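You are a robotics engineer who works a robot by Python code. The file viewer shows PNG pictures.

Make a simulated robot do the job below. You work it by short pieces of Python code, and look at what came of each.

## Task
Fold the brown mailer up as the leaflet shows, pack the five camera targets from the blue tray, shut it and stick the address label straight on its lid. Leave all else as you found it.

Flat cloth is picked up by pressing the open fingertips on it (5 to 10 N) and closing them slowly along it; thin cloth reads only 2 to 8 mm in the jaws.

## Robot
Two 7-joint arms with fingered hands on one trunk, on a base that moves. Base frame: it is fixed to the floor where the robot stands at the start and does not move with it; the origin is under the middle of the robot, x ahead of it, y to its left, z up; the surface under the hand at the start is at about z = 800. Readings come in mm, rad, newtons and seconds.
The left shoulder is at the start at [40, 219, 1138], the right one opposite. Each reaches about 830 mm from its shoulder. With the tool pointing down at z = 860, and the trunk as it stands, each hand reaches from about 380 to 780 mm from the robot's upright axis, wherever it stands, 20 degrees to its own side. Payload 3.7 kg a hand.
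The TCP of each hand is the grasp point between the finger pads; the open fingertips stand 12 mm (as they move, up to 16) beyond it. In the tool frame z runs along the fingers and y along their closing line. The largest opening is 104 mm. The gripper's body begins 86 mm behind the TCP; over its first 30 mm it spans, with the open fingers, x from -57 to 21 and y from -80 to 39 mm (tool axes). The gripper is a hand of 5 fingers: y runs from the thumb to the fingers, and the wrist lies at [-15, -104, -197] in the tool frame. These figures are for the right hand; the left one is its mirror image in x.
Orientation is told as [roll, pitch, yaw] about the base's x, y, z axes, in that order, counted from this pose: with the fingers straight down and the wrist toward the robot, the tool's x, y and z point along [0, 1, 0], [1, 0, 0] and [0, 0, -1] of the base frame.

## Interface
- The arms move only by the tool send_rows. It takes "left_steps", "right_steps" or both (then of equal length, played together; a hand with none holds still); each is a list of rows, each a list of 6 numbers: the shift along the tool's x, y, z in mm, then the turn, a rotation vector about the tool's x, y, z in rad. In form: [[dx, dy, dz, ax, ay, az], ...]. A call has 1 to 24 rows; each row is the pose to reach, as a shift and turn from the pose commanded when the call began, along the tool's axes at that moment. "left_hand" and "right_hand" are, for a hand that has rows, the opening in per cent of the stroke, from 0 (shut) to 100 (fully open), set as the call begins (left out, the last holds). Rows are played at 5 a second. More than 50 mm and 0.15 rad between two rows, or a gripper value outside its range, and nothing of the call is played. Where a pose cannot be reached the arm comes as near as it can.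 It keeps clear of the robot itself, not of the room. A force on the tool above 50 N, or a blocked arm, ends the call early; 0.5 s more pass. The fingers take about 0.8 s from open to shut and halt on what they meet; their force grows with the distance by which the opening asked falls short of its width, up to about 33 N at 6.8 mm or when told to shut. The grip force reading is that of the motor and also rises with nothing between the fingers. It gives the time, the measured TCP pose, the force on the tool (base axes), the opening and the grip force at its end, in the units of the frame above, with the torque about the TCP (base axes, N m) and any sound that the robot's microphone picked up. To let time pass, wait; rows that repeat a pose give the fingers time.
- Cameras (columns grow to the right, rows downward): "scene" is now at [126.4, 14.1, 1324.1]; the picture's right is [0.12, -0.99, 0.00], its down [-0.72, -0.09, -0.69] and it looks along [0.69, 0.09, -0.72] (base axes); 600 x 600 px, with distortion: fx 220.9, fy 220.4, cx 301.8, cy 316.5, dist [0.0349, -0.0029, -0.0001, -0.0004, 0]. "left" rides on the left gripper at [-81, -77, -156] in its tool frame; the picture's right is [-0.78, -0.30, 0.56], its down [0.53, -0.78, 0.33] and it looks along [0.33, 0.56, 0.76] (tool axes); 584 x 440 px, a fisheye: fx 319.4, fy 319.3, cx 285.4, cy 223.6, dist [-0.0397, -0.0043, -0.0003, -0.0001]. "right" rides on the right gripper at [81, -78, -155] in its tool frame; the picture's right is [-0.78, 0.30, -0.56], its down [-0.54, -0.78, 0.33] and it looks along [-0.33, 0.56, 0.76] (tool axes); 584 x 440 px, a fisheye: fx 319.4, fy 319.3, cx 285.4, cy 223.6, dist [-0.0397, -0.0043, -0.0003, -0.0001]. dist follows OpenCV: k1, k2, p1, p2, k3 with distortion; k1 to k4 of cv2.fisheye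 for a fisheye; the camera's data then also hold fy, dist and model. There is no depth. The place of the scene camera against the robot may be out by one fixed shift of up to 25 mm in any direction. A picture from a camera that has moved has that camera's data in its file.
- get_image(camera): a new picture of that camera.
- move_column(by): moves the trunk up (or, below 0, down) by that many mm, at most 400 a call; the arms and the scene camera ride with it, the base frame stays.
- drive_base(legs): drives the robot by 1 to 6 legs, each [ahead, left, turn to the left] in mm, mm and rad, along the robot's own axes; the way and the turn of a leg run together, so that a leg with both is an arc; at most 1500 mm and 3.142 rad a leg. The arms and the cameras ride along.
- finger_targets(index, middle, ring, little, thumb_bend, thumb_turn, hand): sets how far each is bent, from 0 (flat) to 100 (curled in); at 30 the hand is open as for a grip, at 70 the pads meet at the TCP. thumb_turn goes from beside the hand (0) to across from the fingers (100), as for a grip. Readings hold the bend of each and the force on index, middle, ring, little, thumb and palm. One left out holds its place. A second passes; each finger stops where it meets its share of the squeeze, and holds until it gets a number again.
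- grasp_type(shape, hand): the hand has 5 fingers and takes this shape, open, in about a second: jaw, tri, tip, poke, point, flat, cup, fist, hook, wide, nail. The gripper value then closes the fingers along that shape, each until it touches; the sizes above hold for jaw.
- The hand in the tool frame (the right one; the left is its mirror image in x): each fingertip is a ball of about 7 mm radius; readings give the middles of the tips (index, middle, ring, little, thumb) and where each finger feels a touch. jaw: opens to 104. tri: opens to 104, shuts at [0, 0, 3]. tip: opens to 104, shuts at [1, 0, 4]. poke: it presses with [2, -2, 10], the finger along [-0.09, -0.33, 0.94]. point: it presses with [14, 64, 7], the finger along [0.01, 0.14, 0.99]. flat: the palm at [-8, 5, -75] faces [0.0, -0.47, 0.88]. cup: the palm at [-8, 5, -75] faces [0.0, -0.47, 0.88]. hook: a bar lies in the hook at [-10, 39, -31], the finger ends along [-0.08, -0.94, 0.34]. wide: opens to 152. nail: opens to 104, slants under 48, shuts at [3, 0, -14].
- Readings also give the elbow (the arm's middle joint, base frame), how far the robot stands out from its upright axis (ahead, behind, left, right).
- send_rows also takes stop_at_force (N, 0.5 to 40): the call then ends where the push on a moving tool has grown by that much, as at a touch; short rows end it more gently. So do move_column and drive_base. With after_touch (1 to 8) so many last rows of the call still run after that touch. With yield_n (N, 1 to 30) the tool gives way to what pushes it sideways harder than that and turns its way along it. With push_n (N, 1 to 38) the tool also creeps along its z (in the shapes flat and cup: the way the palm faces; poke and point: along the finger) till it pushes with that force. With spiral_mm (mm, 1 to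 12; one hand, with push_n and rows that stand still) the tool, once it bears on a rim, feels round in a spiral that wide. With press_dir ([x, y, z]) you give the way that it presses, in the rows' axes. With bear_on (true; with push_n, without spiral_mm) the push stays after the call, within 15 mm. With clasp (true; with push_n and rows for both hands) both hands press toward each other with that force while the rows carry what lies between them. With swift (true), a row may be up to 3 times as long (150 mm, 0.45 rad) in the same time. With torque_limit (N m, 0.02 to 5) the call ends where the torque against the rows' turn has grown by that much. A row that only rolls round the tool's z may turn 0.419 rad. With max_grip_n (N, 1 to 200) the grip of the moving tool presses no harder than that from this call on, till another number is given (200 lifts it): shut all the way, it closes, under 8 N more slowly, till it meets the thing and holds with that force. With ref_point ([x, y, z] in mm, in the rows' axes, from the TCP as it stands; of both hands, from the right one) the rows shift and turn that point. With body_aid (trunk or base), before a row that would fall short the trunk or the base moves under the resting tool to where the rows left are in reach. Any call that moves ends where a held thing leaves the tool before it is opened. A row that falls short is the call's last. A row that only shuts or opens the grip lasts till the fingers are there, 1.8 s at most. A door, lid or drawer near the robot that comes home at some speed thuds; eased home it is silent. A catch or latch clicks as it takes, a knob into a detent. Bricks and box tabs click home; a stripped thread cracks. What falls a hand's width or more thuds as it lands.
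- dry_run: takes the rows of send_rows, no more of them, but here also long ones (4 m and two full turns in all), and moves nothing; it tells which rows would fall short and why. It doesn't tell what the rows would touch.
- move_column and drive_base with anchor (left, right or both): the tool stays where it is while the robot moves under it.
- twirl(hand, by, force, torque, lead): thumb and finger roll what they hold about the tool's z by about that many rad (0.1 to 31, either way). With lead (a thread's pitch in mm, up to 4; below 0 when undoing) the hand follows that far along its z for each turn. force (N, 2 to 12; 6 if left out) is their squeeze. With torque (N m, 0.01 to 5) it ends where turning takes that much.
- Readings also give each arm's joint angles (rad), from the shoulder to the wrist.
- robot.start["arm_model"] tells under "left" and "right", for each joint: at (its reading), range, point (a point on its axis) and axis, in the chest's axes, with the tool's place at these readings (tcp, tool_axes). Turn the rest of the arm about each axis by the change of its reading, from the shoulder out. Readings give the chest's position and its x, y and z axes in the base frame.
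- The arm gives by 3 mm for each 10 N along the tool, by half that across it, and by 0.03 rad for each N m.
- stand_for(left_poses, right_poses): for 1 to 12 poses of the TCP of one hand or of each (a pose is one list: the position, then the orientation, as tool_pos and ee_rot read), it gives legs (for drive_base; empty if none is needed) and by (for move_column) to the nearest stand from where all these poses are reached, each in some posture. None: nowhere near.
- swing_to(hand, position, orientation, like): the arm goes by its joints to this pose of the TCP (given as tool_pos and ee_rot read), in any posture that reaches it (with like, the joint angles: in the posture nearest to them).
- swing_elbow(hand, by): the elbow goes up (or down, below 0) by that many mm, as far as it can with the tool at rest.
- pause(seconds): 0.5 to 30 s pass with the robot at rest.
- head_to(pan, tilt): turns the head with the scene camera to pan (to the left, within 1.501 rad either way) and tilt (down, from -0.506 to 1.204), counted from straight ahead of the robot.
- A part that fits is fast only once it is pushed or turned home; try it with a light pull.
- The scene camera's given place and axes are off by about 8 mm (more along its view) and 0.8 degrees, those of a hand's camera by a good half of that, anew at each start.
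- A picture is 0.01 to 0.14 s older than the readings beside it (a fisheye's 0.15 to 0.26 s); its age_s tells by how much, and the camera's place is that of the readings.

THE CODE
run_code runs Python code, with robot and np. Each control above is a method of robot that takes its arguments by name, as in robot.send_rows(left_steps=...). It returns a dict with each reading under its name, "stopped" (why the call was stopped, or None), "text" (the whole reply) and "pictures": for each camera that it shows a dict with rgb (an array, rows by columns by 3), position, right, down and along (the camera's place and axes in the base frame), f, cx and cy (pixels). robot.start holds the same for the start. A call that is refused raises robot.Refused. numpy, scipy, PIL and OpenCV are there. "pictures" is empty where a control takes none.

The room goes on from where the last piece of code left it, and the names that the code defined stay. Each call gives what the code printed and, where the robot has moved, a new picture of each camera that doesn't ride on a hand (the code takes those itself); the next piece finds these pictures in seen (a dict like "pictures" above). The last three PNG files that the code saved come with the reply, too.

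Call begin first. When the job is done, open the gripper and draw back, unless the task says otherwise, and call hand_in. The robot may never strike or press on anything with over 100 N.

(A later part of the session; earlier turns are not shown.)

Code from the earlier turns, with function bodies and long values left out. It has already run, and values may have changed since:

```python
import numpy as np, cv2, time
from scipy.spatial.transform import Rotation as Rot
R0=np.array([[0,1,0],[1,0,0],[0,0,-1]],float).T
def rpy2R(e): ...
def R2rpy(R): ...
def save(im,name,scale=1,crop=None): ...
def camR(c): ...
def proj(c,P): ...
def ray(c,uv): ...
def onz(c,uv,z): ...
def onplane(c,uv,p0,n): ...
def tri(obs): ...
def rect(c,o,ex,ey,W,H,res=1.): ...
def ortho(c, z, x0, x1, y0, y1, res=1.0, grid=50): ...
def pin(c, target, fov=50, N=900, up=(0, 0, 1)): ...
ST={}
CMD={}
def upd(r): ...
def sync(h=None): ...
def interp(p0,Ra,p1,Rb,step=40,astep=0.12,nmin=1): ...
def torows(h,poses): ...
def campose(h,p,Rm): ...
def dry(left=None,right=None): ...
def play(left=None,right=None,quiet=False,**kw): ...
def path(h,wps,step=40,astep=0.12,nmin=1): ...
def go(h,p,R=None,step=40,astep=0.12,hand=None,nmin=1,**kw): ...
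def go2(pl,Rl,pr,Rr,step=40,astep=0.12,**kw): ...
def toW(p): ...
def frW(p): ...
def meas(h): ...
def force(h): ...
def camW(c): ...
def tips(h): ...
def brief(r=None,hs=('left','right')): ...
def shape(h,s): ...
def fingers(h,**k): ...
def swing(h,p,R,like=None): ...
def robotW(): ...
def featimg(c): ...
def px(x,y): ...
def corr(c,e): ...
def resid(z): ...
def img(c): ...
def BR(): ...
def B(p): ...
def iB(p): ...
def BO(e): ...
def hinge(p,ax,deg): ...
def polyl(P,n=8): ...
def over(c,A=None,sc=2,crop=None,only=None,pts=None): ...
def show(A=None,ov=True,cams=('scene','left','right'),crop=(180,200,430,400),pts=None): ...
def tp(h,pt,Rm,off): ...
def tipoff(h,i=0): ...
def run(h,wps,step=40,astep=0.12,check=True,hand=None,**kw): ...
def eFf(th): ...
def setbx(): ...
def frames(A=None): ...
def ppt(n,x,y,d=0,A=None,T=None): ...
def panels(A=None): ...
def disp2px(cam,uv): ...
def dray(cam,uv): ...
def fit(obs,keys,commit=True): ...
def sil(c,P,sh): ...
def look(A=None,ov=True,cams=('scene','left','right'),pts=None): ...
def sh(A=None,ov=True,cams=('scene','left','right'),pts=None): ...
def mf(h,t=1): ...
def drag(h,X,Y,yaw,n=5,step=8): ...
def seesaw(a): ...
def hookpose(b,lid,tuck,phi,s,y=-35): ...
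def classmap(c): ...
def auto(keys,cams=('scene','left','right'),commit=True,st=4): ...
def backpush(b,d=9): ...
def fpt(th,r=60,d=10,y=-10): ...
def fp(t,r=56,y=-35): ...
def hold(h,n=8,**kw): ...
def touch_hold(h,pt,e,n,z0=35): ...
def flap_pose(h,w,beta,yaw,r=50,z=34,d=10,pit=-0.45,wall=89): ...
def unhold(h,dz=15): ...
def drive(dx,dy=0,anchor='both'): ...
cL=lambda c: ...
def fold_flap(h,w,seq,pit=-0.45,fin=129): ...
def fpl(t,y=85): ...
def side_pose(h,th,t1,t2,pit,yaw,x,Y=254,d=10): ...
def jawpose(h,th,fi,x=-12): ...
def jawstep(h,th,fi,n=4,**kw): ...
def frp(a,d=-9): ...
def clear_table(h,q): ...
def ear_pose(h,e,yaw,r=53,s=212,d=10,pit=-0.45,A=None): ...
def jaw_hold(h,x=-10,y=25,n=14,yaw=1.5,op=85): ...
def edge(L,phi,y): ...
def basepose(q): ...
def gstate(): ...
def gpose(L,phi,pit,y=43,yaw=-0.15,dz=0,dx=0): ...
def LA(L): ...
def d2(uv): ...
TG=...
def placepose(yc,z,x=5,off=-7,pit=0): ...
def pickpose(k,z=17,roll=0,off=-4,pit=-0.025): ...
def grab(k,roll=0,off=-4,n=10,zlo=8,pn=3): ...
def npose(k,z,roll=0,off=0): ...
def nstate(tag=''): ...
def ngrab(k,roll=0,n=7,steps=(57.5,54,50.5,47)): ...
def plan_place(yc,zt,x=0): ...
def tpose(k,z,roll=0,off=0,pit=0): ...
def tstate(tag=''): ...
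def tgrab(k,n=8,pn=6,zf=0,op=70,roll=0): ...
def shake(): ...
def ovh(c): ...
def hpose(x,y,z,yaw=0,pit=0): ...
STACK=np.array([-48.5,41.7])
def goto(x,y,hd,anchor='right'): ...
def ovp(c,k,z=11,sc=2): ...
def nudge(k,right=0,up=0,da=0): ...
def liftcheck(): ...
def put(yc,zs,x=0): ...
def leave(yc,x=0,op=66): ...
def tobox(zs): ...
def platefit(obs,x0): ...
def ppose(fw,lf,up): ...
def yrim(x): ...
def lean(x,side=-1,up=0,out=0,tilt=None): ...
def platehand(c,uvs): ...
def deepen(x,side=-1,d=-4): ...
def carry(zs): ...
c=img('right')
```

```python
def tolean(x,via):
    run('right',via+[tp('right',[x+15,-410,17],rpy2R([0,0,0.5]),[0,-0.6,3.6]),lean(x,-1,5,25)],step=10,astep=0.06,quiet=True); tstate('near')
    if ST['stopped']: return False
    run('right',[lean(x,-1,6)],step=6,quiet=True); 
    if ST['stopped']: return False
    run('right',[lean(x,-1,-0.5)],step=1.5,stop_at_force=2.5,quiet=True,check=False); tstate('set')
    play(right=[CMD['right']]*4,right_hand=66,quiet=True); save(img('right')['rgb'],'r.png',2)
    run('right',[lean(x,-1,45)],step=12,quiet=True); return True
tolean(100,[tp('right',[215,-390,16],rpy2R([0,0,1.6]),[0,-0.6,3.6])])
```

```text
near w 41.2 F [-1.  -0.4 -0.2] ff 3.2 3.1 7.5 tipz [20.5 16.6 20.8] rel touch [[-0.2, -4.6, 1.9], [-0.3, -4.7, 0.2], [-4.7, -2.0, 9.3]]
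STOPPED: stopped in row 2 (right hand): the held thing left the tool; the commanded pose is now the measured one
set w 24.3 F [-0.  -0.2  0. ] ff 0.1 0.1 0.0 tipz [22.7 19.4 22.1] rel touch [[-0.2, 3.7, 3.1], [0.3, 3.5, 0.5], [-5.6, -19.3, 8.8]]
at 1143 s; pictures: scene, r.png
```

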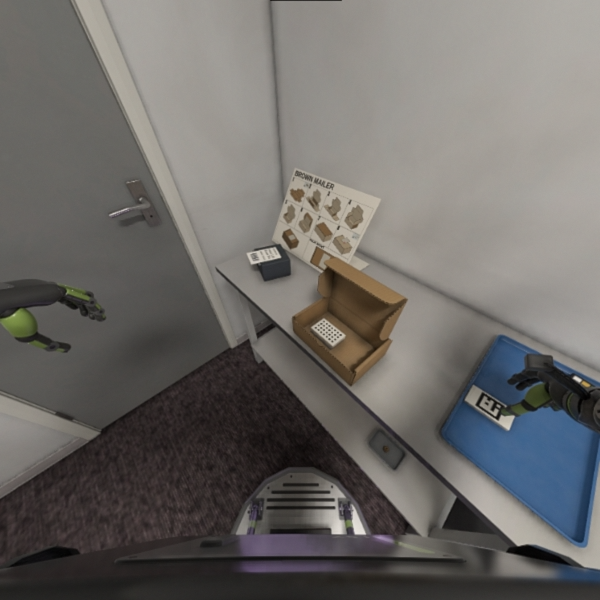

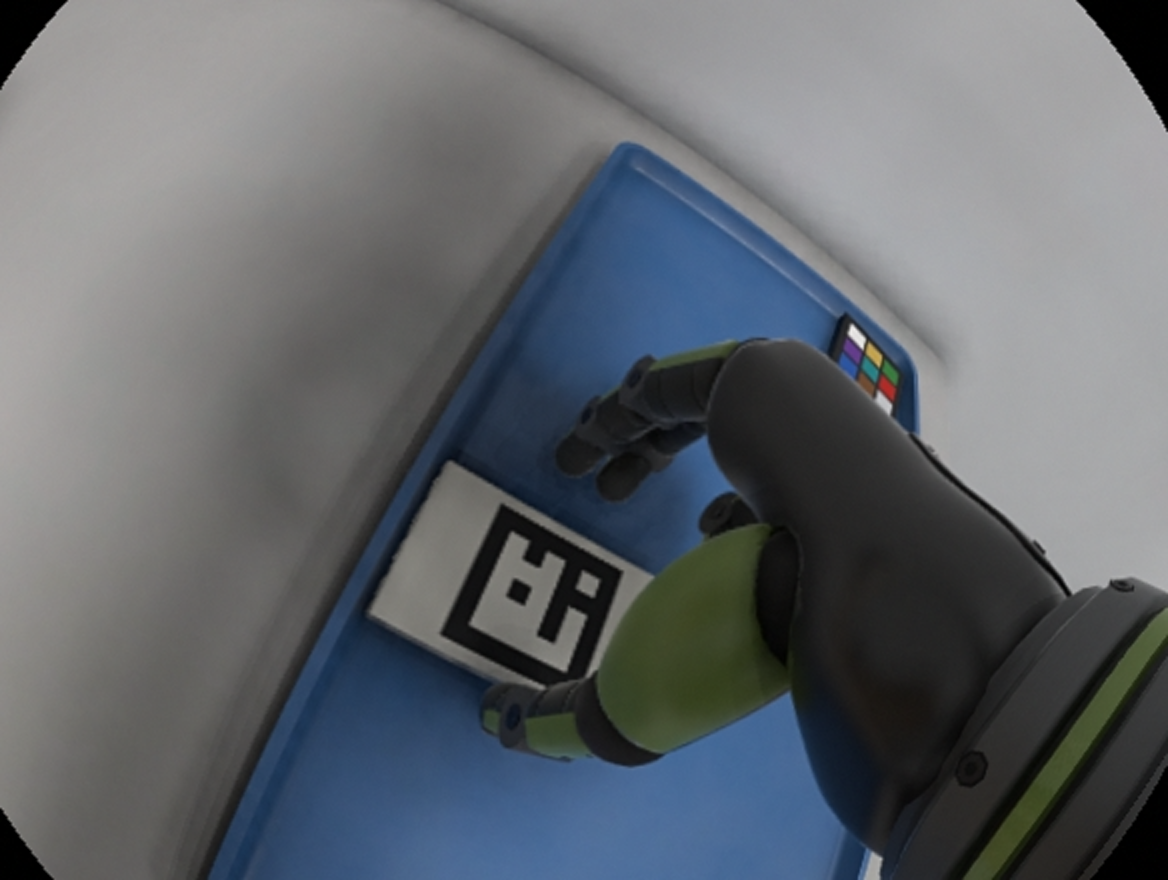

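```python
run('right',[tp('right',[170,-450,110],rpy2R([0,0,0.6]),[0,-0.6,3.6])],step=30,quiet=True); upd(robot.pause(seconds=0.6))
c=img('right'); sc=img('scene')
save(np.hstack([ortho(c,16,-80,380,-580,-260,0.5),ortho(sc,16,-80,380,-580,-260,0.5)]),'a.png')
```

```text
at 1145 s; pictures: scene, a.png
```

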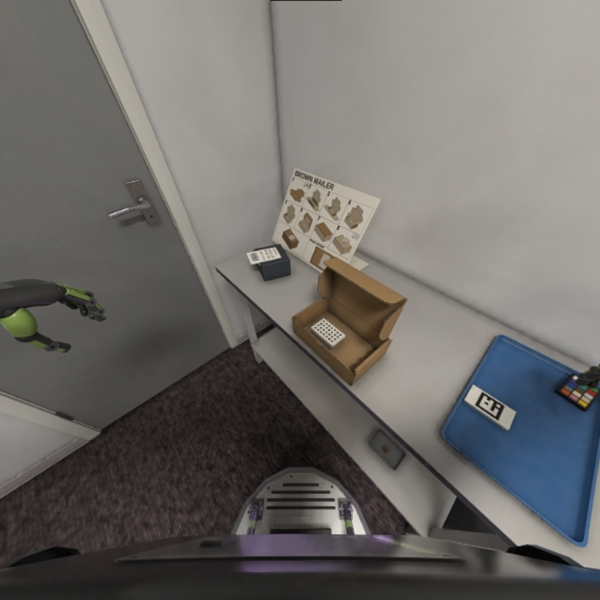

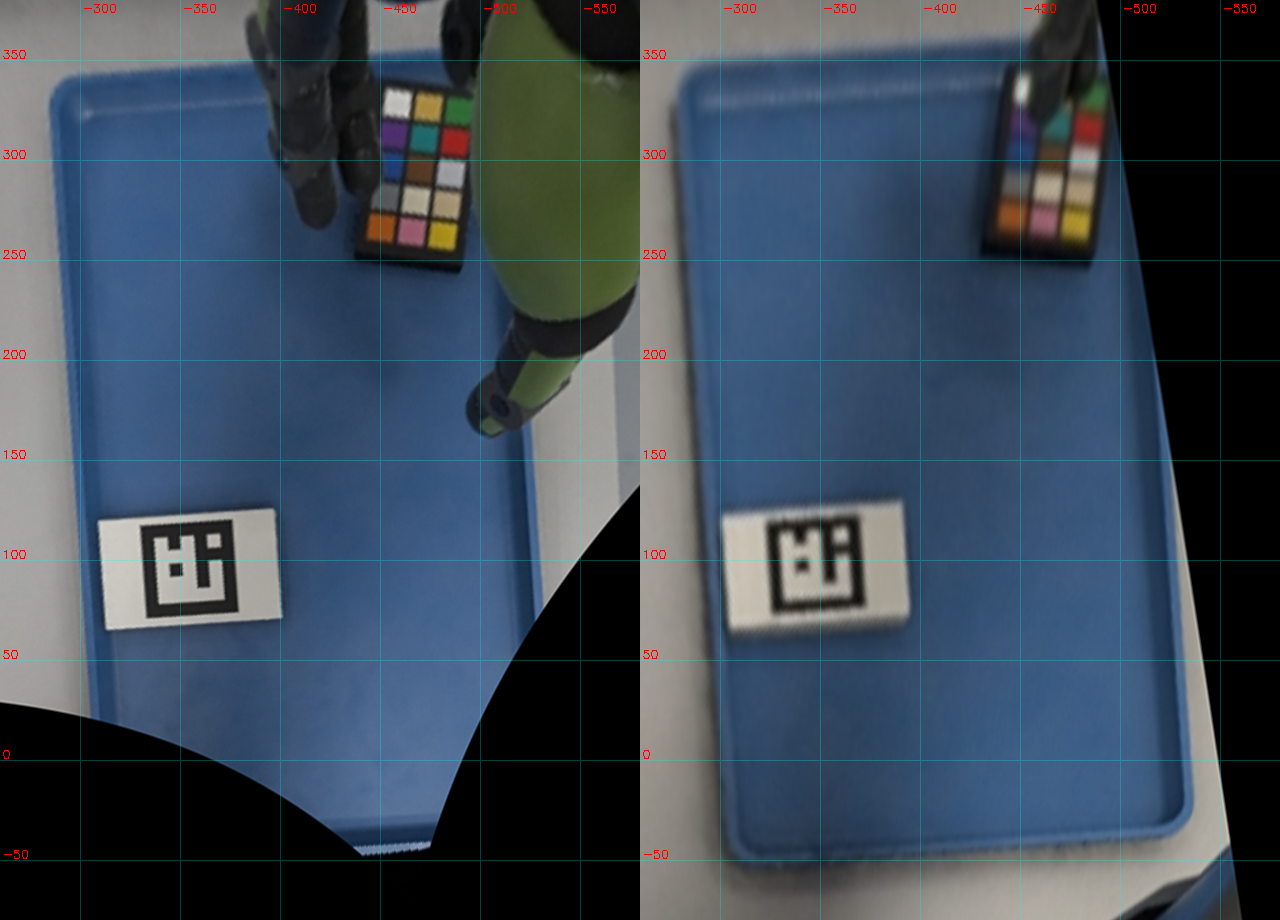

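```python
TG['col']=(296,-470,83); TG['aru']=(96,-353,4)
def tpo(k,z,side=0,fw=0,pit=0):
    x,y,a=TG[k]; r=np.radians(a); u=np.array([np.cos(r),np.sin(r),0]); v=np.array([-np.sin(r),np.cos(r),0])
    return tp('right',np.array([x,y,z])+side*v+fw*u,rpy2R([0,pit,r]),[0,-0.6,3.6])
run('right',[tpo('col',90,22,2),tpo('col',30,22,2)],step=25,hand=64,quiet=True); upd(robot.pause(seconds=0.6)); brief(hs=('right',)); print(tips('right')[[0,1,4]].round(1))
c=img('right'); save(ovp(c,'col'),'a.png'); save(c['rgb'],'r.png',2)
```

```text
t=1149.3
 right p=[ 275.6 -464.7   32.3] rpy=[0.0, -0.0, 1.45] F=[-0.2 -0.2 -1. ] w=68.0 ff=[0.0, 0.0, 0.1, 0.1, 0.1, 0.1] err=1.7
[[ 272.1 -424.2   28.3]
 [ 289.6 -424.7   28.4]
 [ 271.4 -506.2   29.5]]
at 1149 s; pictures: scene, a.png, r.png
```

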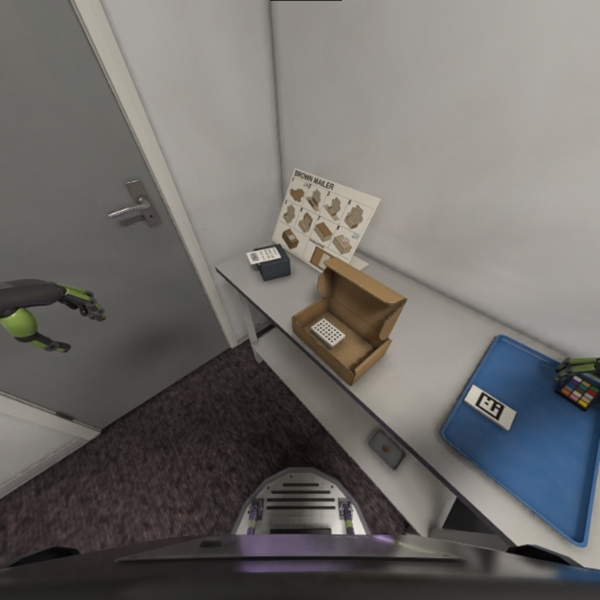

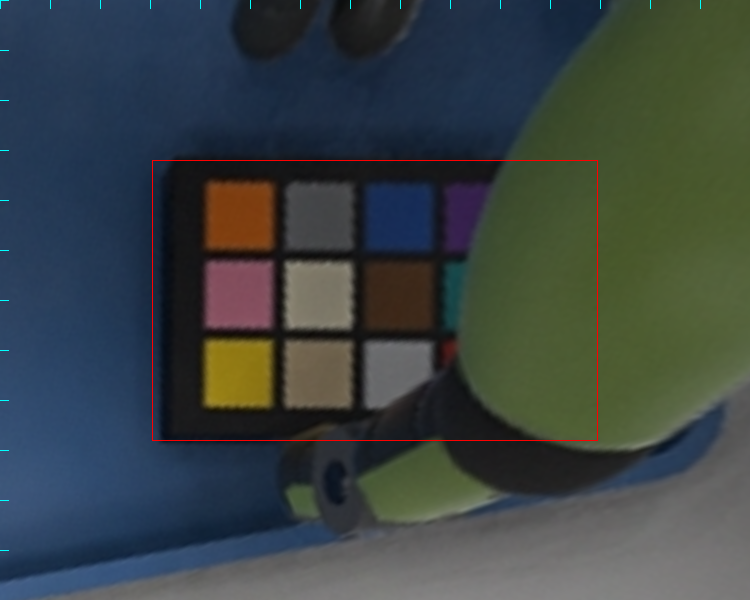

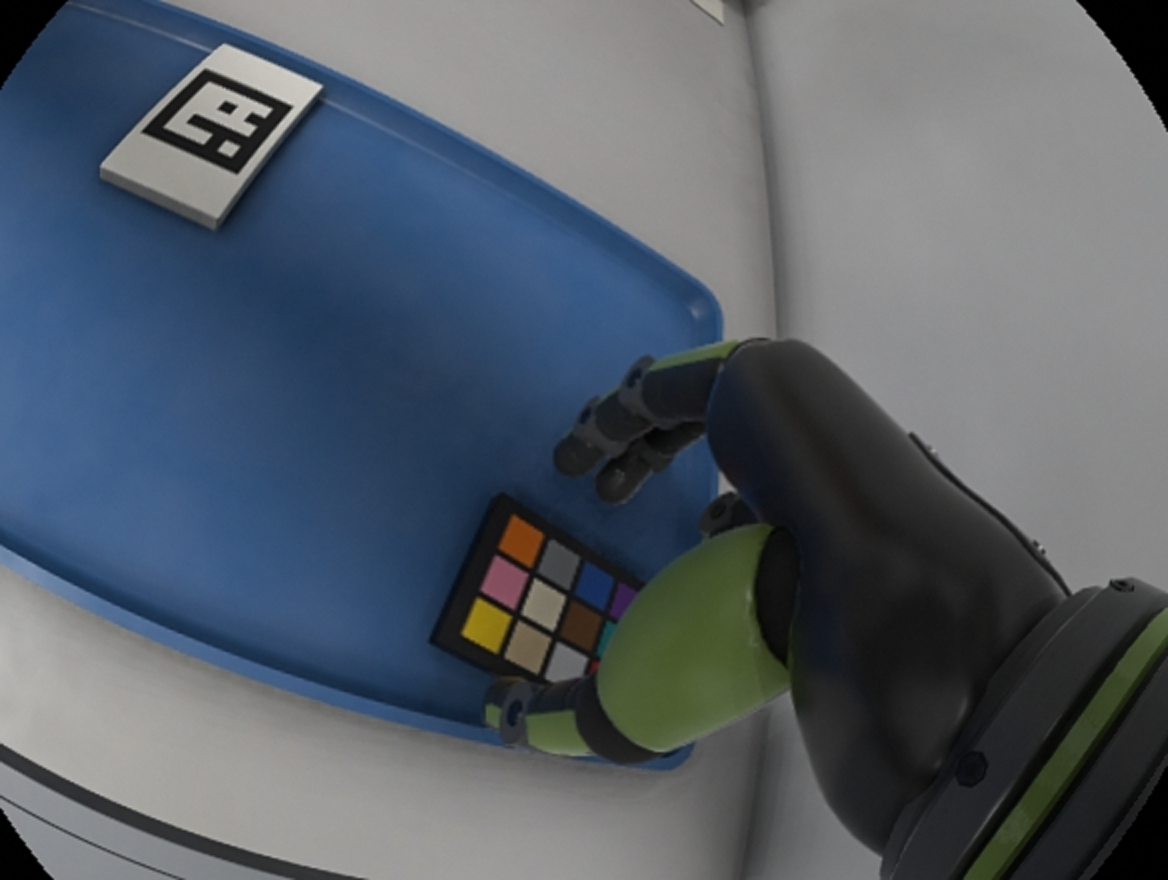

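```python
nudge('col',4,0.8,0)
run('right',[tpo('col',24,31,3.5)],step=5,quiet=True)
run('right',[tpo('col',7,31,3.5)],step=2,stop_at_force=2,quiet=True,check=False); tstate('down'); print(tips('right')[[0,1,4]].round(1))
save(img('right')['rgb'],'r.png',2)
```

```text
STOPPED: stopped in row 9 (right hand): the force on the tool changed by as much as was asked; the commanded pose now lies on the row's line, as far along as the tool got
down w 67.9 F [ 0.3 -0.3  0.3] ff 0.0 0.4 0.2 tipz [11.1 11.2 12.3] rel touch [None, [-3.9, -1.2, 7.9], None]
[[ 266.7 -421.    11.1]
 [ 284.2 -421.5   11.2]
 [ 265.9 -503.    12.3]]
at 1152 s; pictures: scene, r.png
```

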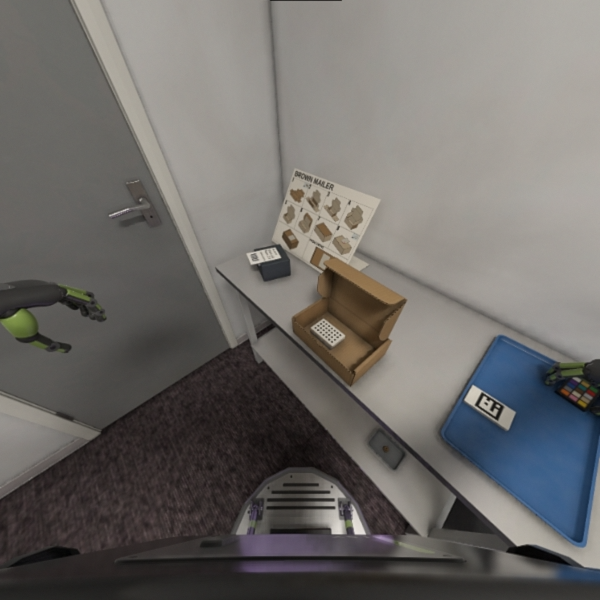

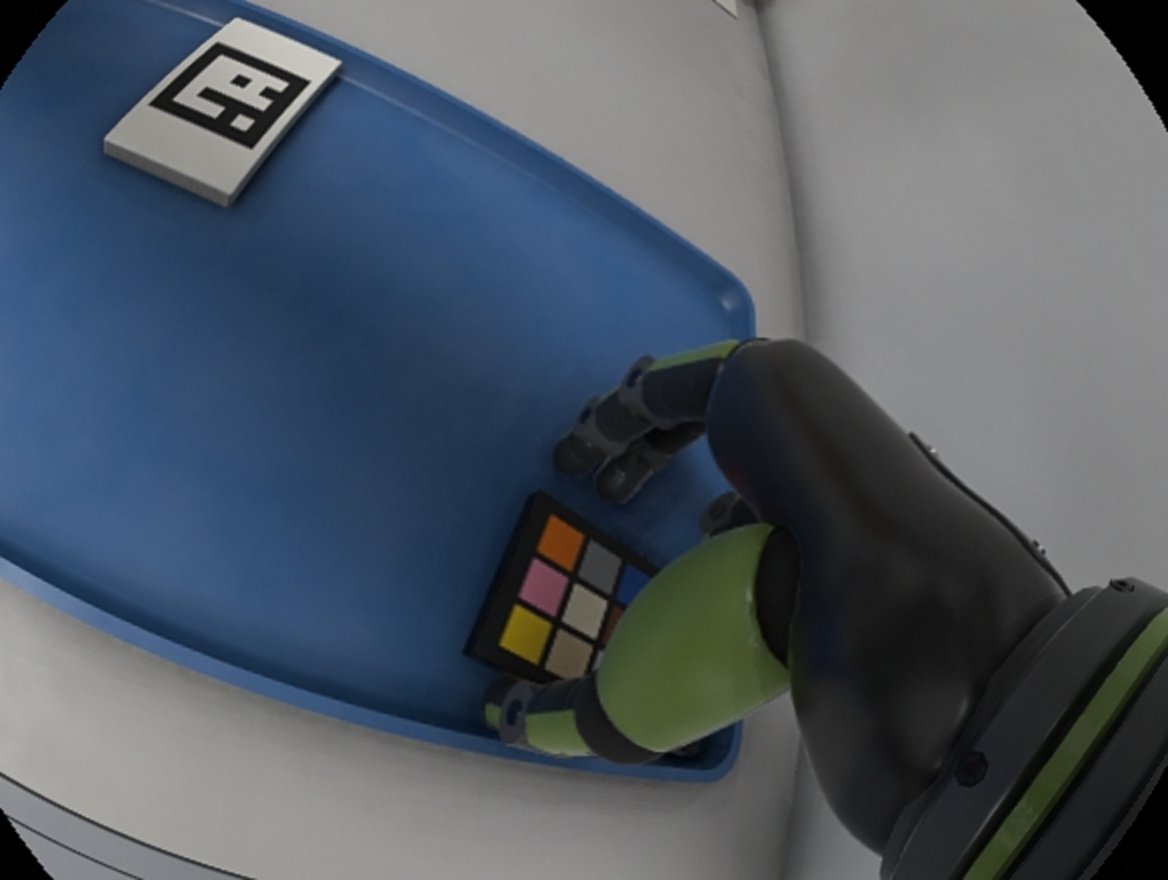

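```python
play(right=[CMD['right']]*7,right_hand=40,max_grip_n=4,quiet=True); tstate('shut')
sync('right'); z0=CMD['right'][0][2]-3.6+0.7
def flatp(x,y,z,a): return tp('right',[x,y,z],rpy2R([0,0,np.radians(a)]),[0,-0.6,3.6])
run('right',[flatp(235,-448,z0,83),flatp(205,-432,z0,60),flatp(195,-425,z0,35)],step=6,astep=0.05,stop_at_force=3,quiet=True); tstate('dragged')
play(right=[CMD['right']]*4,right_hand=68,quiet=True)
sync('right'); go('right',CMD['right'][0]+[0,0,50],step=12,quiet=True); upd(robot.pause(seconds=0.6))
c=img('right'); save(c['rgb'],'r.png',2); save(ortho(c,11,30,380,-560,-280,0.5),'a.png')
```

```text
shut w 52.1 F [ 0.4  0.4 -0.6] ff 1.9 1.7 3.9 tipz [11.5 11.5 12.2] rel touch [[-0.1, -5.9, 0.2], [0.9, -5.0, 0.8], [0.5, 4.6, 2.3]]
dragged w 51.7 F [ 0.1 -0.5 -0.2] ff 1.7 1.8 3.5 tipz [12.6 12.5 13.5] rel touch [[1.6, -5.8, 0.3], [0.5, -4.8, 0.5], [-0.4, 5.9, 1.3]]
at 1164 s; pictures: scene, r.png, a.png
```

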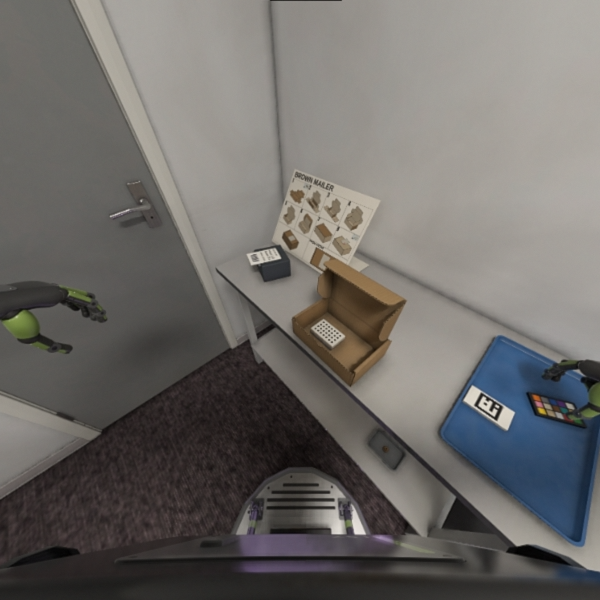

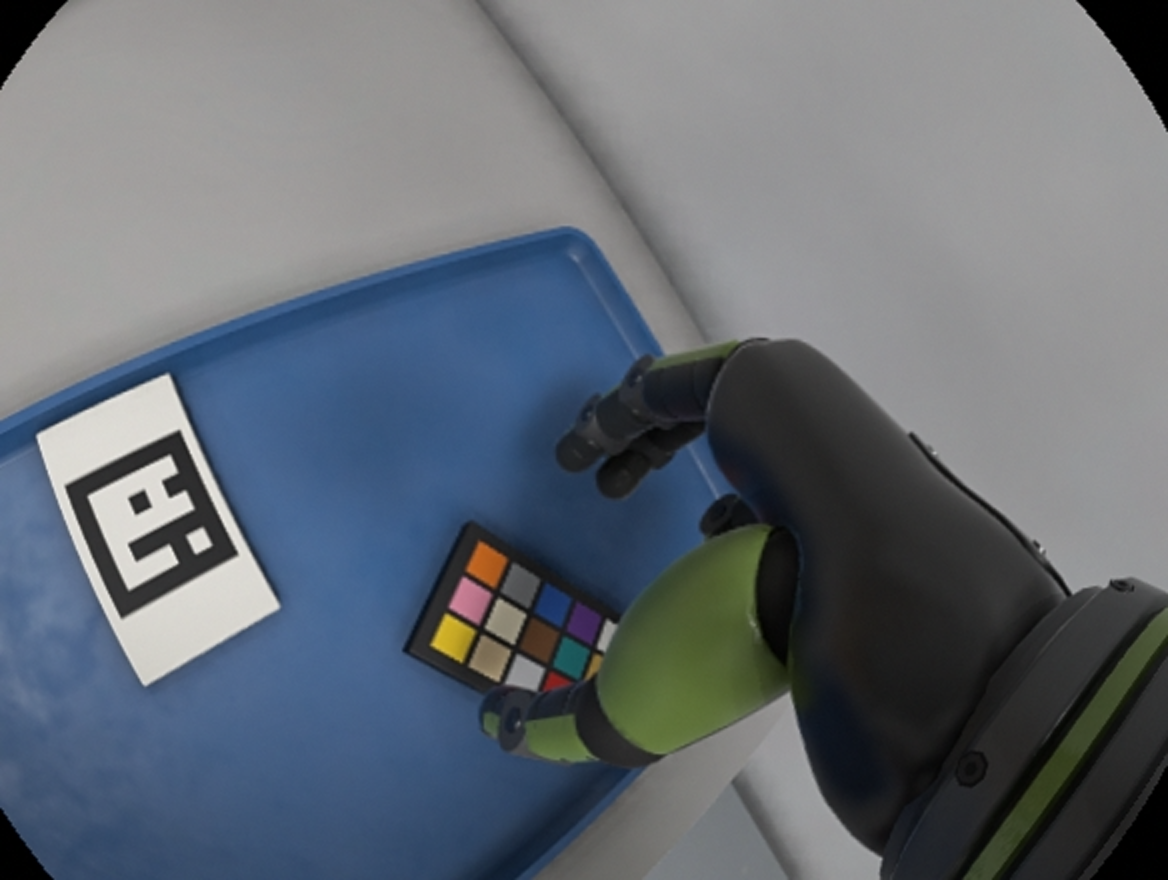

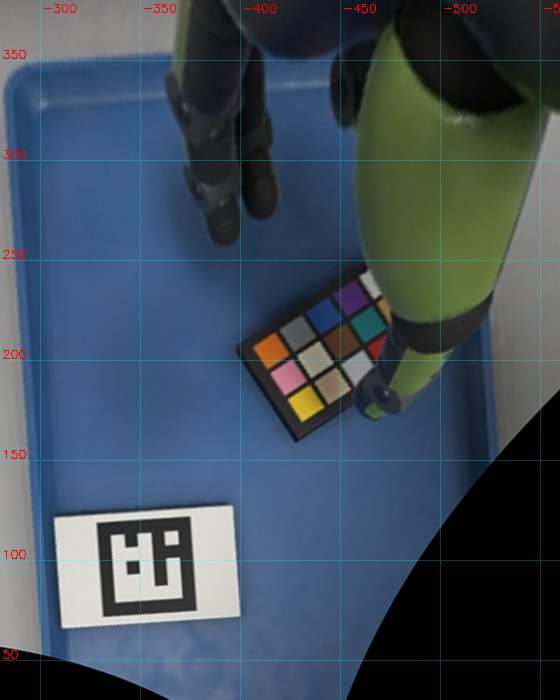

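```python
TG['col']=(210,-451,34); TG['aru']=(97,-354,4)
run('right',[flatp(160,-400,85,20)],step=25,quiet=True)
goto(-481,-245,33.6)
run('right',[tpose('aru',80),tpose('aru',40)],step=25,hand=68,quiet=True); upd(robot.pause(seconds=0.6)); brief(hs=('right',))
c=img('right'); save(np.hstack([ovp(c,'aru'),ovp(c,'aru',16)]),'a.png'); save(ortho(c,16,30,380,-560,-260,0.5),'b.png')
```

```text
drive None [-483. -246.] 33.7
t=1171.1
 right p=[  97.4 -354.6   45.2] rpy=[0.0, -0.0, 0.07] F=[0.9 0.1 0.2] w=71.3 ff=[0.1, 0.0, 0.0, 0.1, 0.0, 0.0] err=1.7
at 1171 s; pictures: scene, a.png, b.png
```

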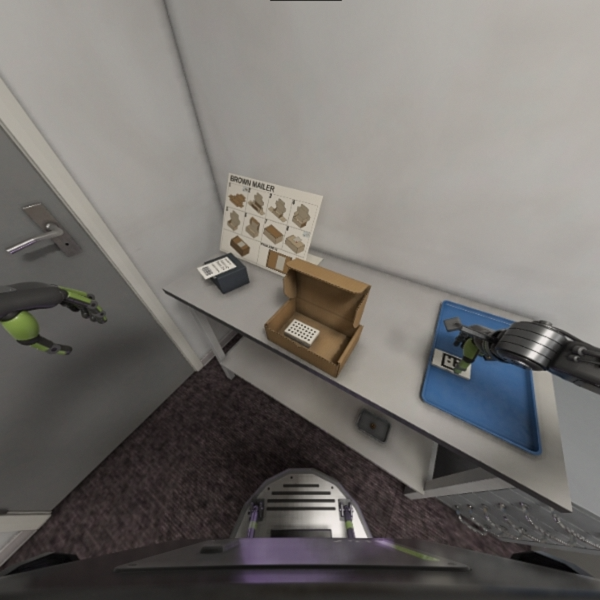

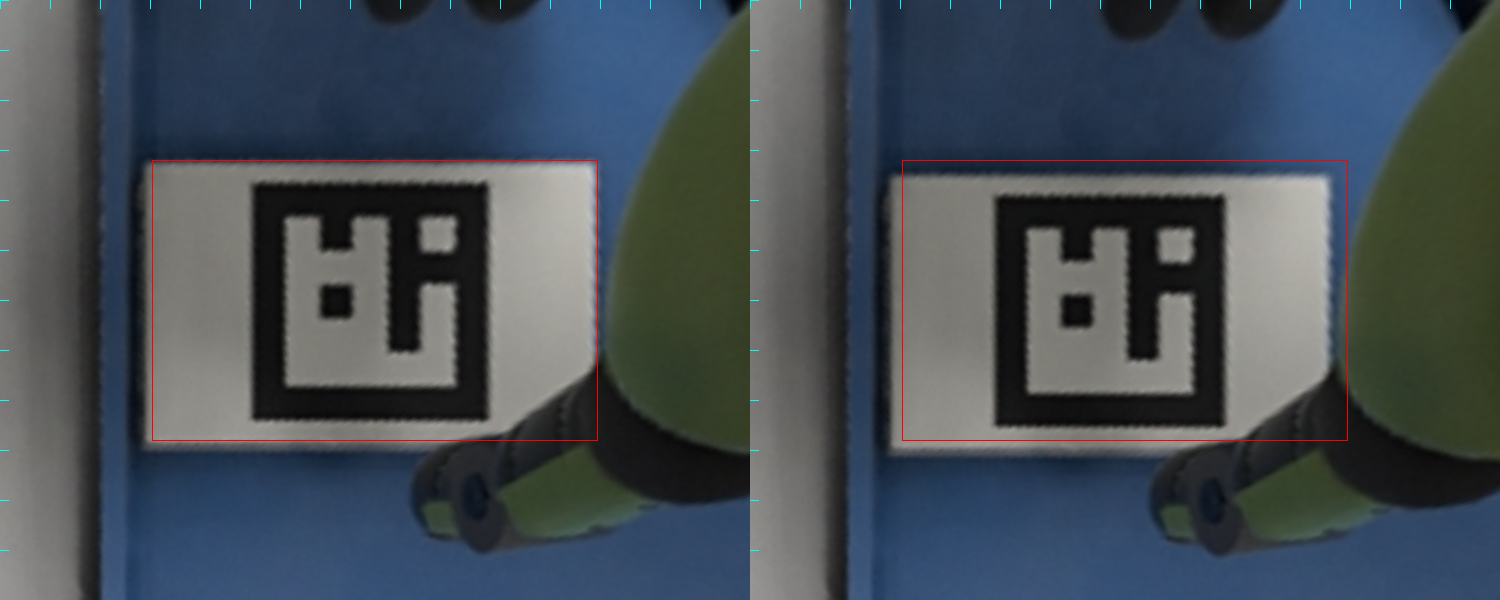

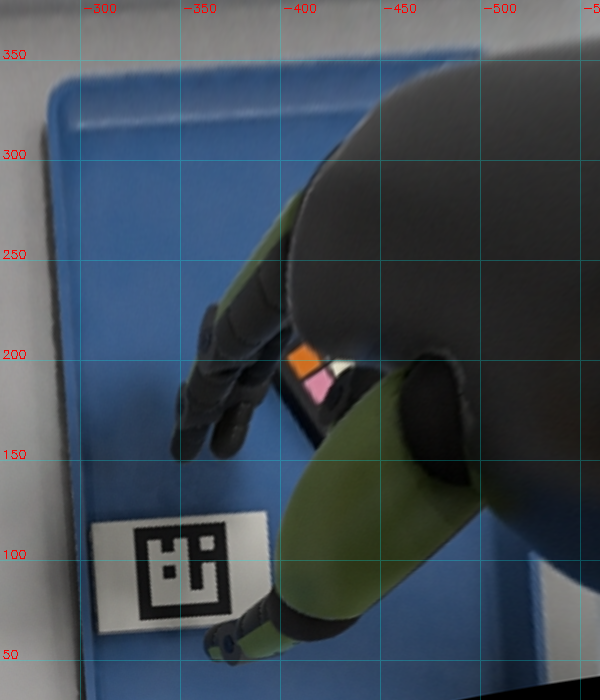

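```python
def yrim(x): return -301.5+0.068*(x-93)
def lean(x,side=-1,up=0,out=0,tilt=None,pit=0):
    t=np.radians(tilt or (9.2 if side<0 else 11.3)); a=np.radians(3.9); v=np.array([-np.sin(a),np.cos(a),0])
    Rl=Rot.from_euler('xyz',[-side*t,0,a]).as_matrix()
    c=np.array([x,yrim(x),(3 if side<0 else 0)+45*np.sin(t)+8*np.cos(t)])+side*(35.5+out)*v
    return tp('right',c+Rl@[0,0,up],Rl@Rot.from_euler('y',pit).as_matrix()@R0,[0,-0.6,3.6])
def tgrab2(k,pit=-0.02,pn=8):
    run('right',[tpo(k,25,pit=pit)],step=12,stop_at_force=3,quiet=True,hand=66)
    if ST['stopped']: return False
    run('right',[tpo(k,6,pit=pit)],step=2,stop_at_force=2,quiet=True,check=False)
    play(right=[CMD['right']]*4,push_n=pn,quiet=True); tstate('down')
    if tips('right')[[0,1,4],2].max()>14: return False
    play(right=[CMD['right']]*7,right_hand=25,max_grip_n=8,push_n=pn,quiet=True); tstate('shut')
    sync('right'); go('right',CMD['right'][0]+[0,0,8],step=2,quiet=True); upd(robot.pause(seconds=0.6)); tstate('up')
    return True
nudge('aru',-0.8,-0.5,0)
if tgrab2('aru'):
    a=ovh(img('right'))
    run('right',[lean(93,-1,5,19,pit=-0.02)],step=4,astep=0.03,quiet=True); tstate('tilted')
    save(np.hstack([a,ovh(img('right'))]),'r.png',1.4)
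```

```text
STOPPED: stopped in row 10 (right hand): the force on the tool changed by as much as was asked; the commanded pose now lies on the row's line, as far along as the tool got
down w 70.7 F [ 1.6 -0.2  9.7] ff 0.0 0.1 9.0 tipz [12.5 11.4 10.7] rel touch [None, None, [3.8, -6.2, 8.1]]
shut w 49.1 F [-1.3 -0.9  8. ] ff 2.8 4.7 13.4 tipz [10.5 10.3 10.4] rel touch [[-0.2, -5.7, 0.2], [-1.8, -4.3, 0.7], [1.3, 0.5, 4.2]]
up w 48.5 F [ 0.4 -0.2 -0.2] ff 3.6 4.2 7.8 tipz [13.9 14.5 13.9] rel touch [[-0.4, -4.2, -0.8], [-0.4, -5.3, 0.0], [-0.1, 4.8, 0.2]]
tilted w 48.5 F [ 0.3  0.3 -0.6] ff 3.5 4.2 7.8 tipz [20.3 18.2 18.6] rel touch [[0.0, -4.7, -0.2], [-1.0, -4.1, 0.9], [0.1, 4.6, 0.2]]
at 1181 s; pictures: scene, r.png
```

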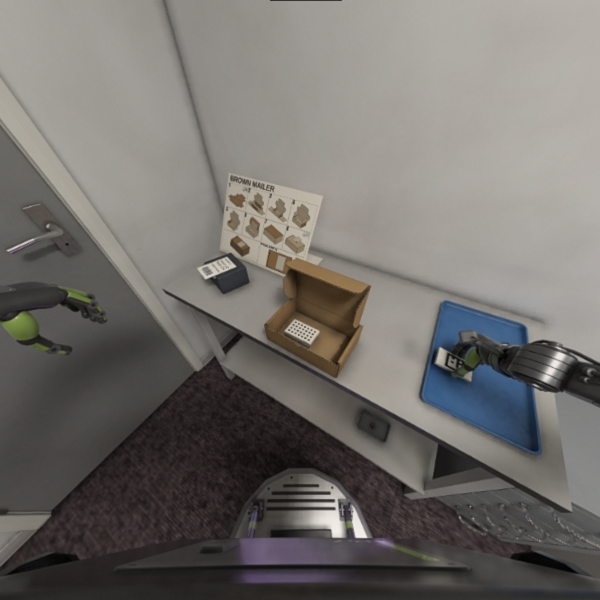

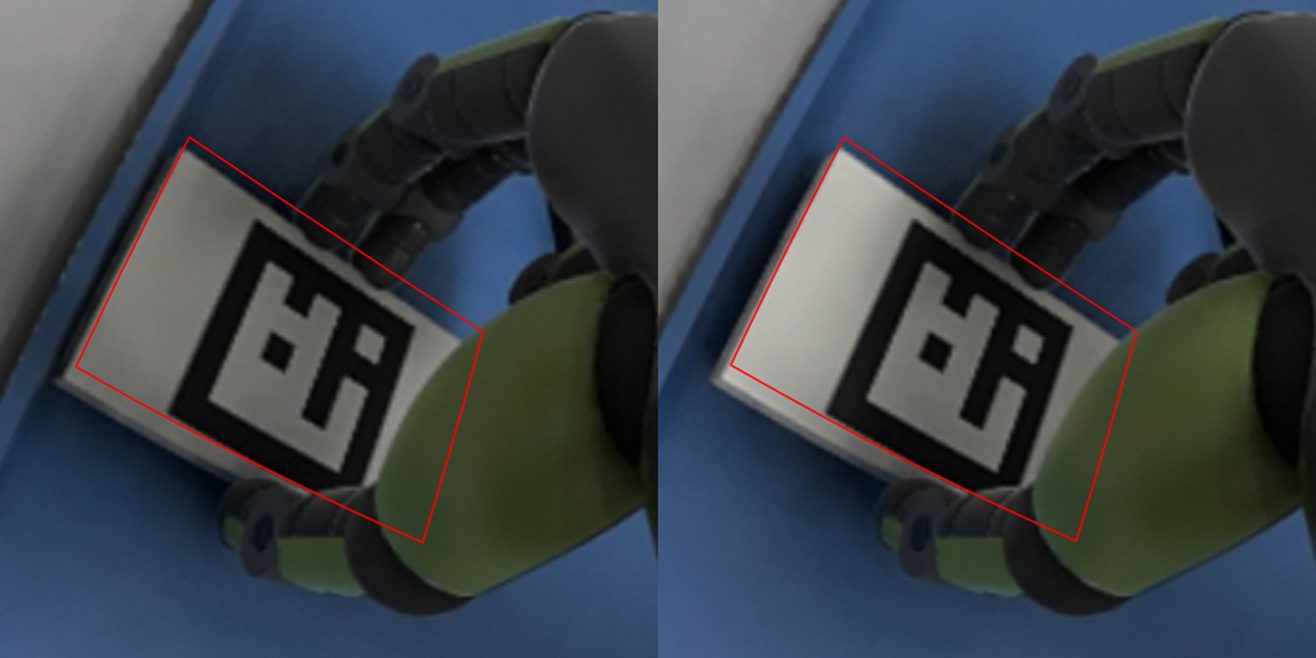

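```python
sync('right')
run('right',[lean(93,-1,5,19,pit=-0.02)],step=3,quiet=True); tstate('tilted')
if ST['right_grip_width']>47:
    run('right',[lean(93,-1,5,0,pit=-0.02)],step=4,stop_at_force=2.5,quiet=True); tstate('over')
    if not ST['stopped']:
        run('right',[lean(93,-1,-0.5,0,pit=-0.02)],step=1.5,stop_at_force=2.5,quiet=True,check=False); tstate('set')
        deepen(93)
```

```text
tilted w 48.5 F [ 0.4 -0.4 -0.5] ff 3.6 4.1 7.9 tipz [24.9 22.8 23.2] rel touch [[0.2, -4.4, -0.8], [-0.3, -4.5, 0.6], [0.0, 4.6, 0.8]]
over w 48.5 F [-0.8 -0.1  0.4] ff 3.6 4.2 7.8 tipz [24.8 22.6 23.1] rel touch [[0.0, -4.9, -0.6], [-0.2, -5.5, 0.7], [-0.4, 4.6, -0.2]]
set w 48.5 F [ 0.3  0.2 -0.2] ff 3.5 4.2 7.8 tipz [19.  16.8 17.3] rel touch [[-0.2, -4.8, -0.8], [-0.4, -4.6, 0.0], [-0.7, 4.5, 0.0]]
deep w 61.2 F [-0.1 -0.  -0.1] ff 0.1 0.1 0.0 tipz [14.7 12.  14.6] rel touch [[-0.6, -14.9, -0.6], [0.7, -16.0, -0.2], [0.2, 6.2, 0.5]]
shut w 50.3 F [-0.2 -0.5 -0.3] ff 4.1 3.9 7.9 tipz [14.7 11.7 14.3] rel touch [[-0.1, -5.7, -0.3], [0.1, -5.7, -0.1], [1.0, 6.1, -0.1]]
up w 50.3 F [0.6 0.  0.3] ff 4.0 3.9 7.9 tipz [26.4 23.4 26. ] rel touch [[-0.9, -5.0, 0.2], [0.2, -6.0, 0.2], [0.5, 6.2, 0.0]]
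at 1191 s; pictures: scene, r.png
```

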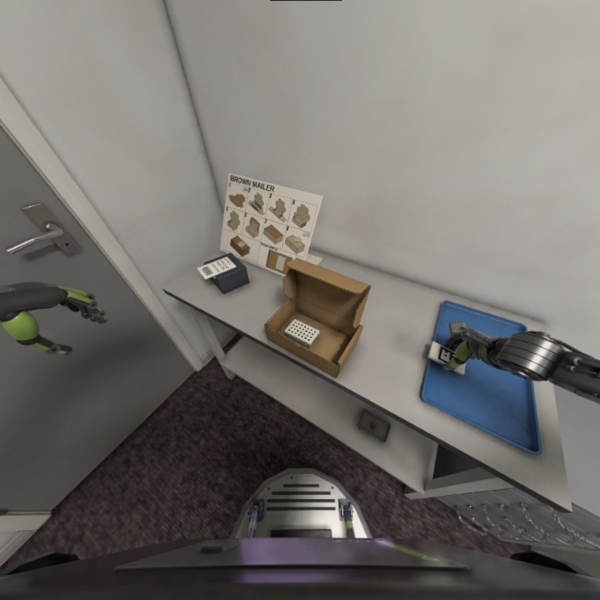

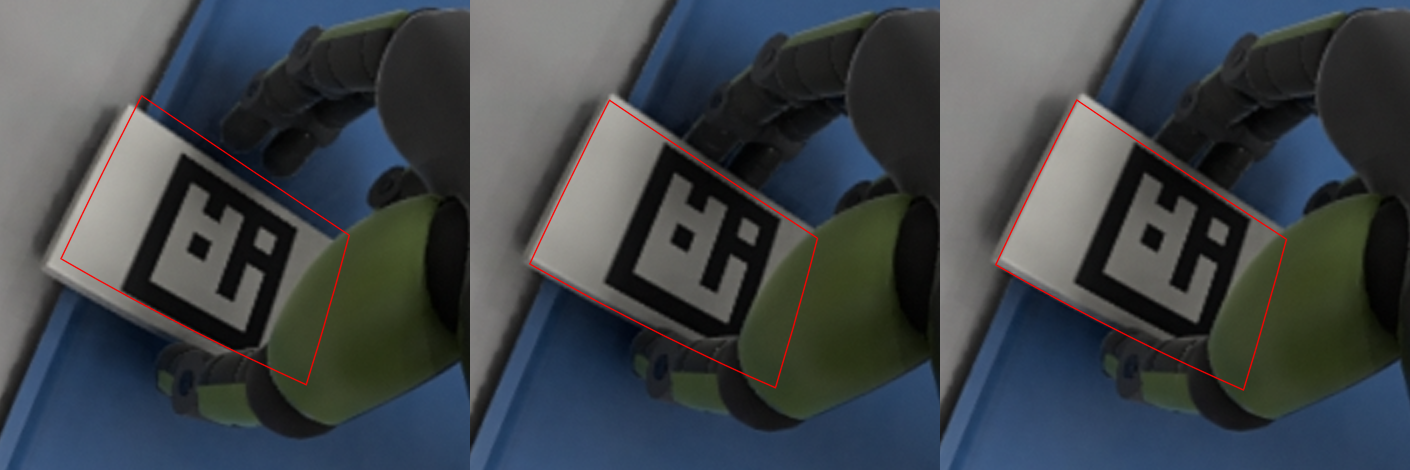

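```python
sync('right'); carry(27)
if ST['right_grip_width']>60:
    run('right',[tpo('col',85),tpo('col',40)],step=30,hand=68,quiet=True); upd(robot.pause(seconds=0.6)); brief(hs=('right',))
    c=img('right'); save(ovp(c,'col'),'a.png')
```

```text
beside w 50.3 F [ 0.6  0.1 -0.6] ff 4.0 4.0 7.9 tipz [31.9 31.8 33.3] rel touch [[-0.1, -5.0, 0.0], [0.4, -5.6, -0.7], [0.0, 5.4, 0.5]]
in w 49.9 F [ 0.7  0.2 -1.5] ff 4.0 3.9 7.7 tipz [62.2 62.  64. ] rel touch [[-1.3, -4.7, 0.5], [0.4, -5.5, -0.5], [0.1, 5.6, 0.3]]
STOPPED: stopped in row 7 (right hand): the force on the tool changed by as much as was asked; the commanded pose now lies on the row's line, as far along as the tool got
set w 49.9 F [ 0.8 -0.1  1.6] ff 4.2 3.9 8.0 tipz [31.6 31.4 33.4] rel touch [[-0.3, -5.3, -0.5], [0.2, -5.2, -0.5], [-0.6, 5.4, 0.7]]
[31.6 31.4 33.4]
t=1221.9
 right p=[ 210.1 -450.5   46.5] rpy=[-0.0, -0.0, 0.59] F=[-0.8  0.1  0.5] w=72.3 ff=[0.0, 0.1, 0.0, 0.1, 0.0, 0.0] err=2.9
at 1222 s; pictures: scene, r.png, a.png
```

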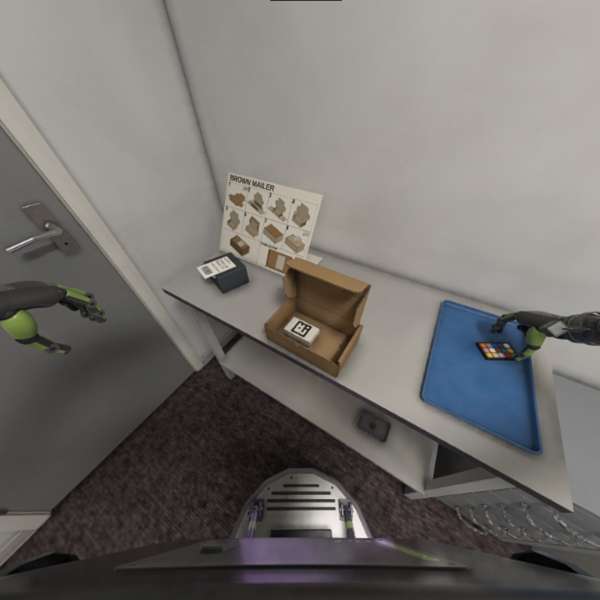

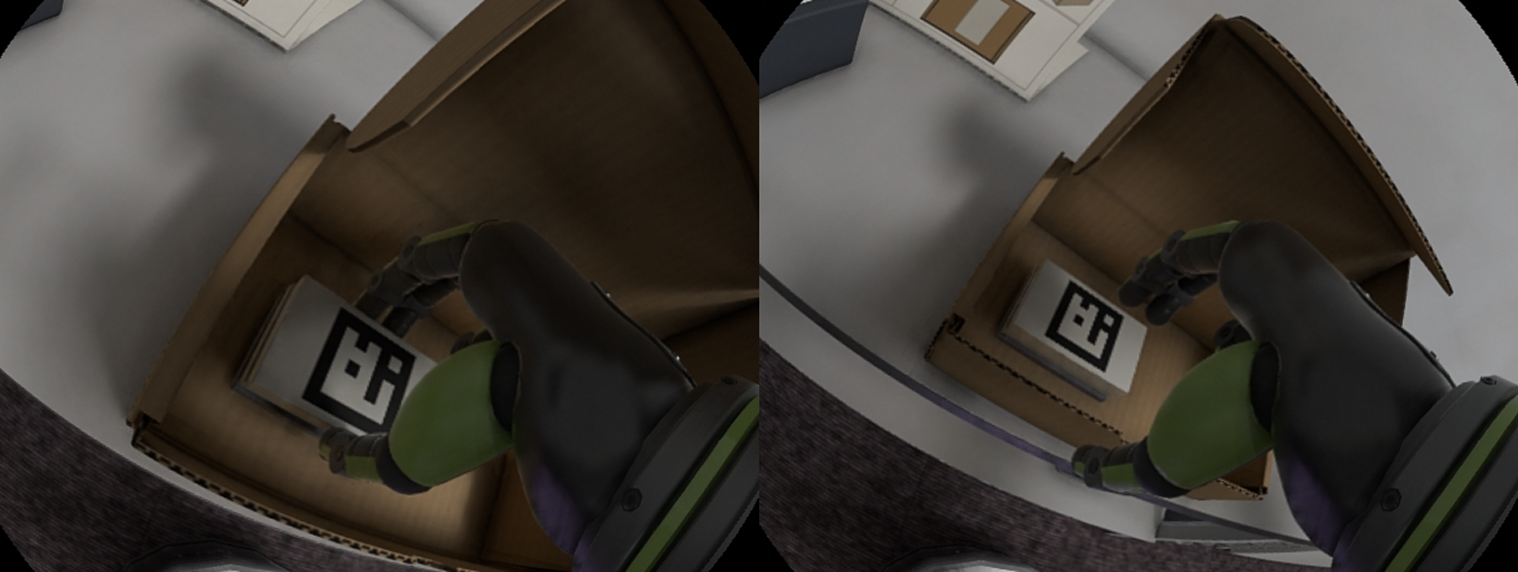

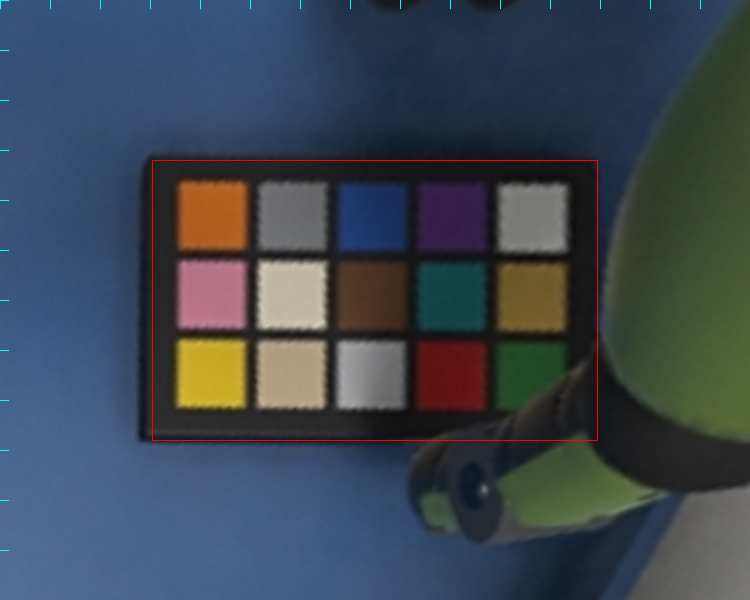

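```python
sync('right'); nudge('col',-0.5,1,0)
if tgrab2('col',-0.012,8):
    sync('right'); a=ovh(img('right'))
    run('right',[tpo('col',16,pit=-0.012),lean(150,-1,5,22,pit=-0.012)],step=6,astep=0.04,quiet=True); tstate('tilted')
    save(np.hstack([a,ovh(img('right'))]),'b.png',1.4)
    if ST['right_grip_width']>47 and not ST['stopped']:
        sync('right'); run('right',[lean(150,-1,5,0,pit=-0.012)],step=4,stop_at_force=2.5,quiet=True); tstate('over')
        if not ST['stopped'] and ST['right_grip_width']>47:
            run('right',[lean(150,-1,-0.5,0,pit=-0.012)],step=1.5,stop_at_force=2.5,quiet=True,check=False); tstate('set')
            deepen(150)
```

```text
STOPPED: stopped in row 9 (right hand): the force on the tool changed by as much as was asked; the commanded pose now lies on the row's line, as far along as the tool got
down w 69.3 F [0.2 0.3 7.9] ff 0.0 1.2 6.8 tipz [10.1 10.8 10.9] rel touch [None, [-3.6, 0.1, 7.5], [3.4, -5.4, 7.5]]
shut w 49.9 F [-1.3 -1.8  7.6] ff 3.9 3.9 13.2 tipz [10.9 10.6 11.7] rel touch [[1.4, -4.0, 1.3], [0.0, -3.2, 0.8], [2.2, -0.4, 4.3]]
up w 49.6 F [-0.4  0.1 -0.6] ff 4.3 3.5 7.5 tipz [13.2 12.9 13.8] rel touch [[-0.7, -4.7, -0.4], [0.6, -5.3, -0.8], [0.1, 4.0, 1.2]]
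tilted w 49.4 F [-0.5 -0.2  0. ] ff 4.3 3.4 7.6 tipz [24.7 21.6 24.3] rel touch [[0.2, -5.2, 0.2], [0.5, -5.4, 0.0], [0.2, 5.1, 0.9]]
over w 49.4 F [ 0.3  0.2 -0.7] ff 4.4 3.4 7.6 tipz [23.6 20.4 22.7] rel touch [[0.8, -4.8, 0.1], [0.5, -5.2, -0.2], [-0.1, 5.4, 0.9]]
set w 48.9 F [-0.1 -0.  -1.1] ff 3.3 4.3 7.5 tipz [20.1 17.1 19.4] rel touch [[0.6, -4.6, 0.2], [0.7, -3.7, -0.8], [0.9, 5.4, 1.3]]
deep w 61.8 F [-0.8 -0.3 -0.2] ff 0.0 0.1 0.1 tipz [17.1 13.5 15.7] rel touch [[1.0, -13.6, 1.2], [0.0, -13.4, -0.6], [0.7, 7.8, 1.1]]
shut w 50.2 F [ 0.1 -0.7 -0.5] ff 4.3 3.9 8.1 tipz [17.  14.2 15.6] rel touch [[-0.5, -4.9, 0.4], [0.4, -4.6, 1.1], [-0.3, 5.4, -0.5]]
up w 50.2 F [ 0.3  0.5 -1.1] ff 4.4 3.8 8.1 tipz [25.7 22.9 24.3] rel touch [[0.4, -4.9, 0.3], [0.5, -4.5, 0.5], [0.5, 5.6, 0.8]]
at 1244 s; pictures: scene, b.png, r.png
```

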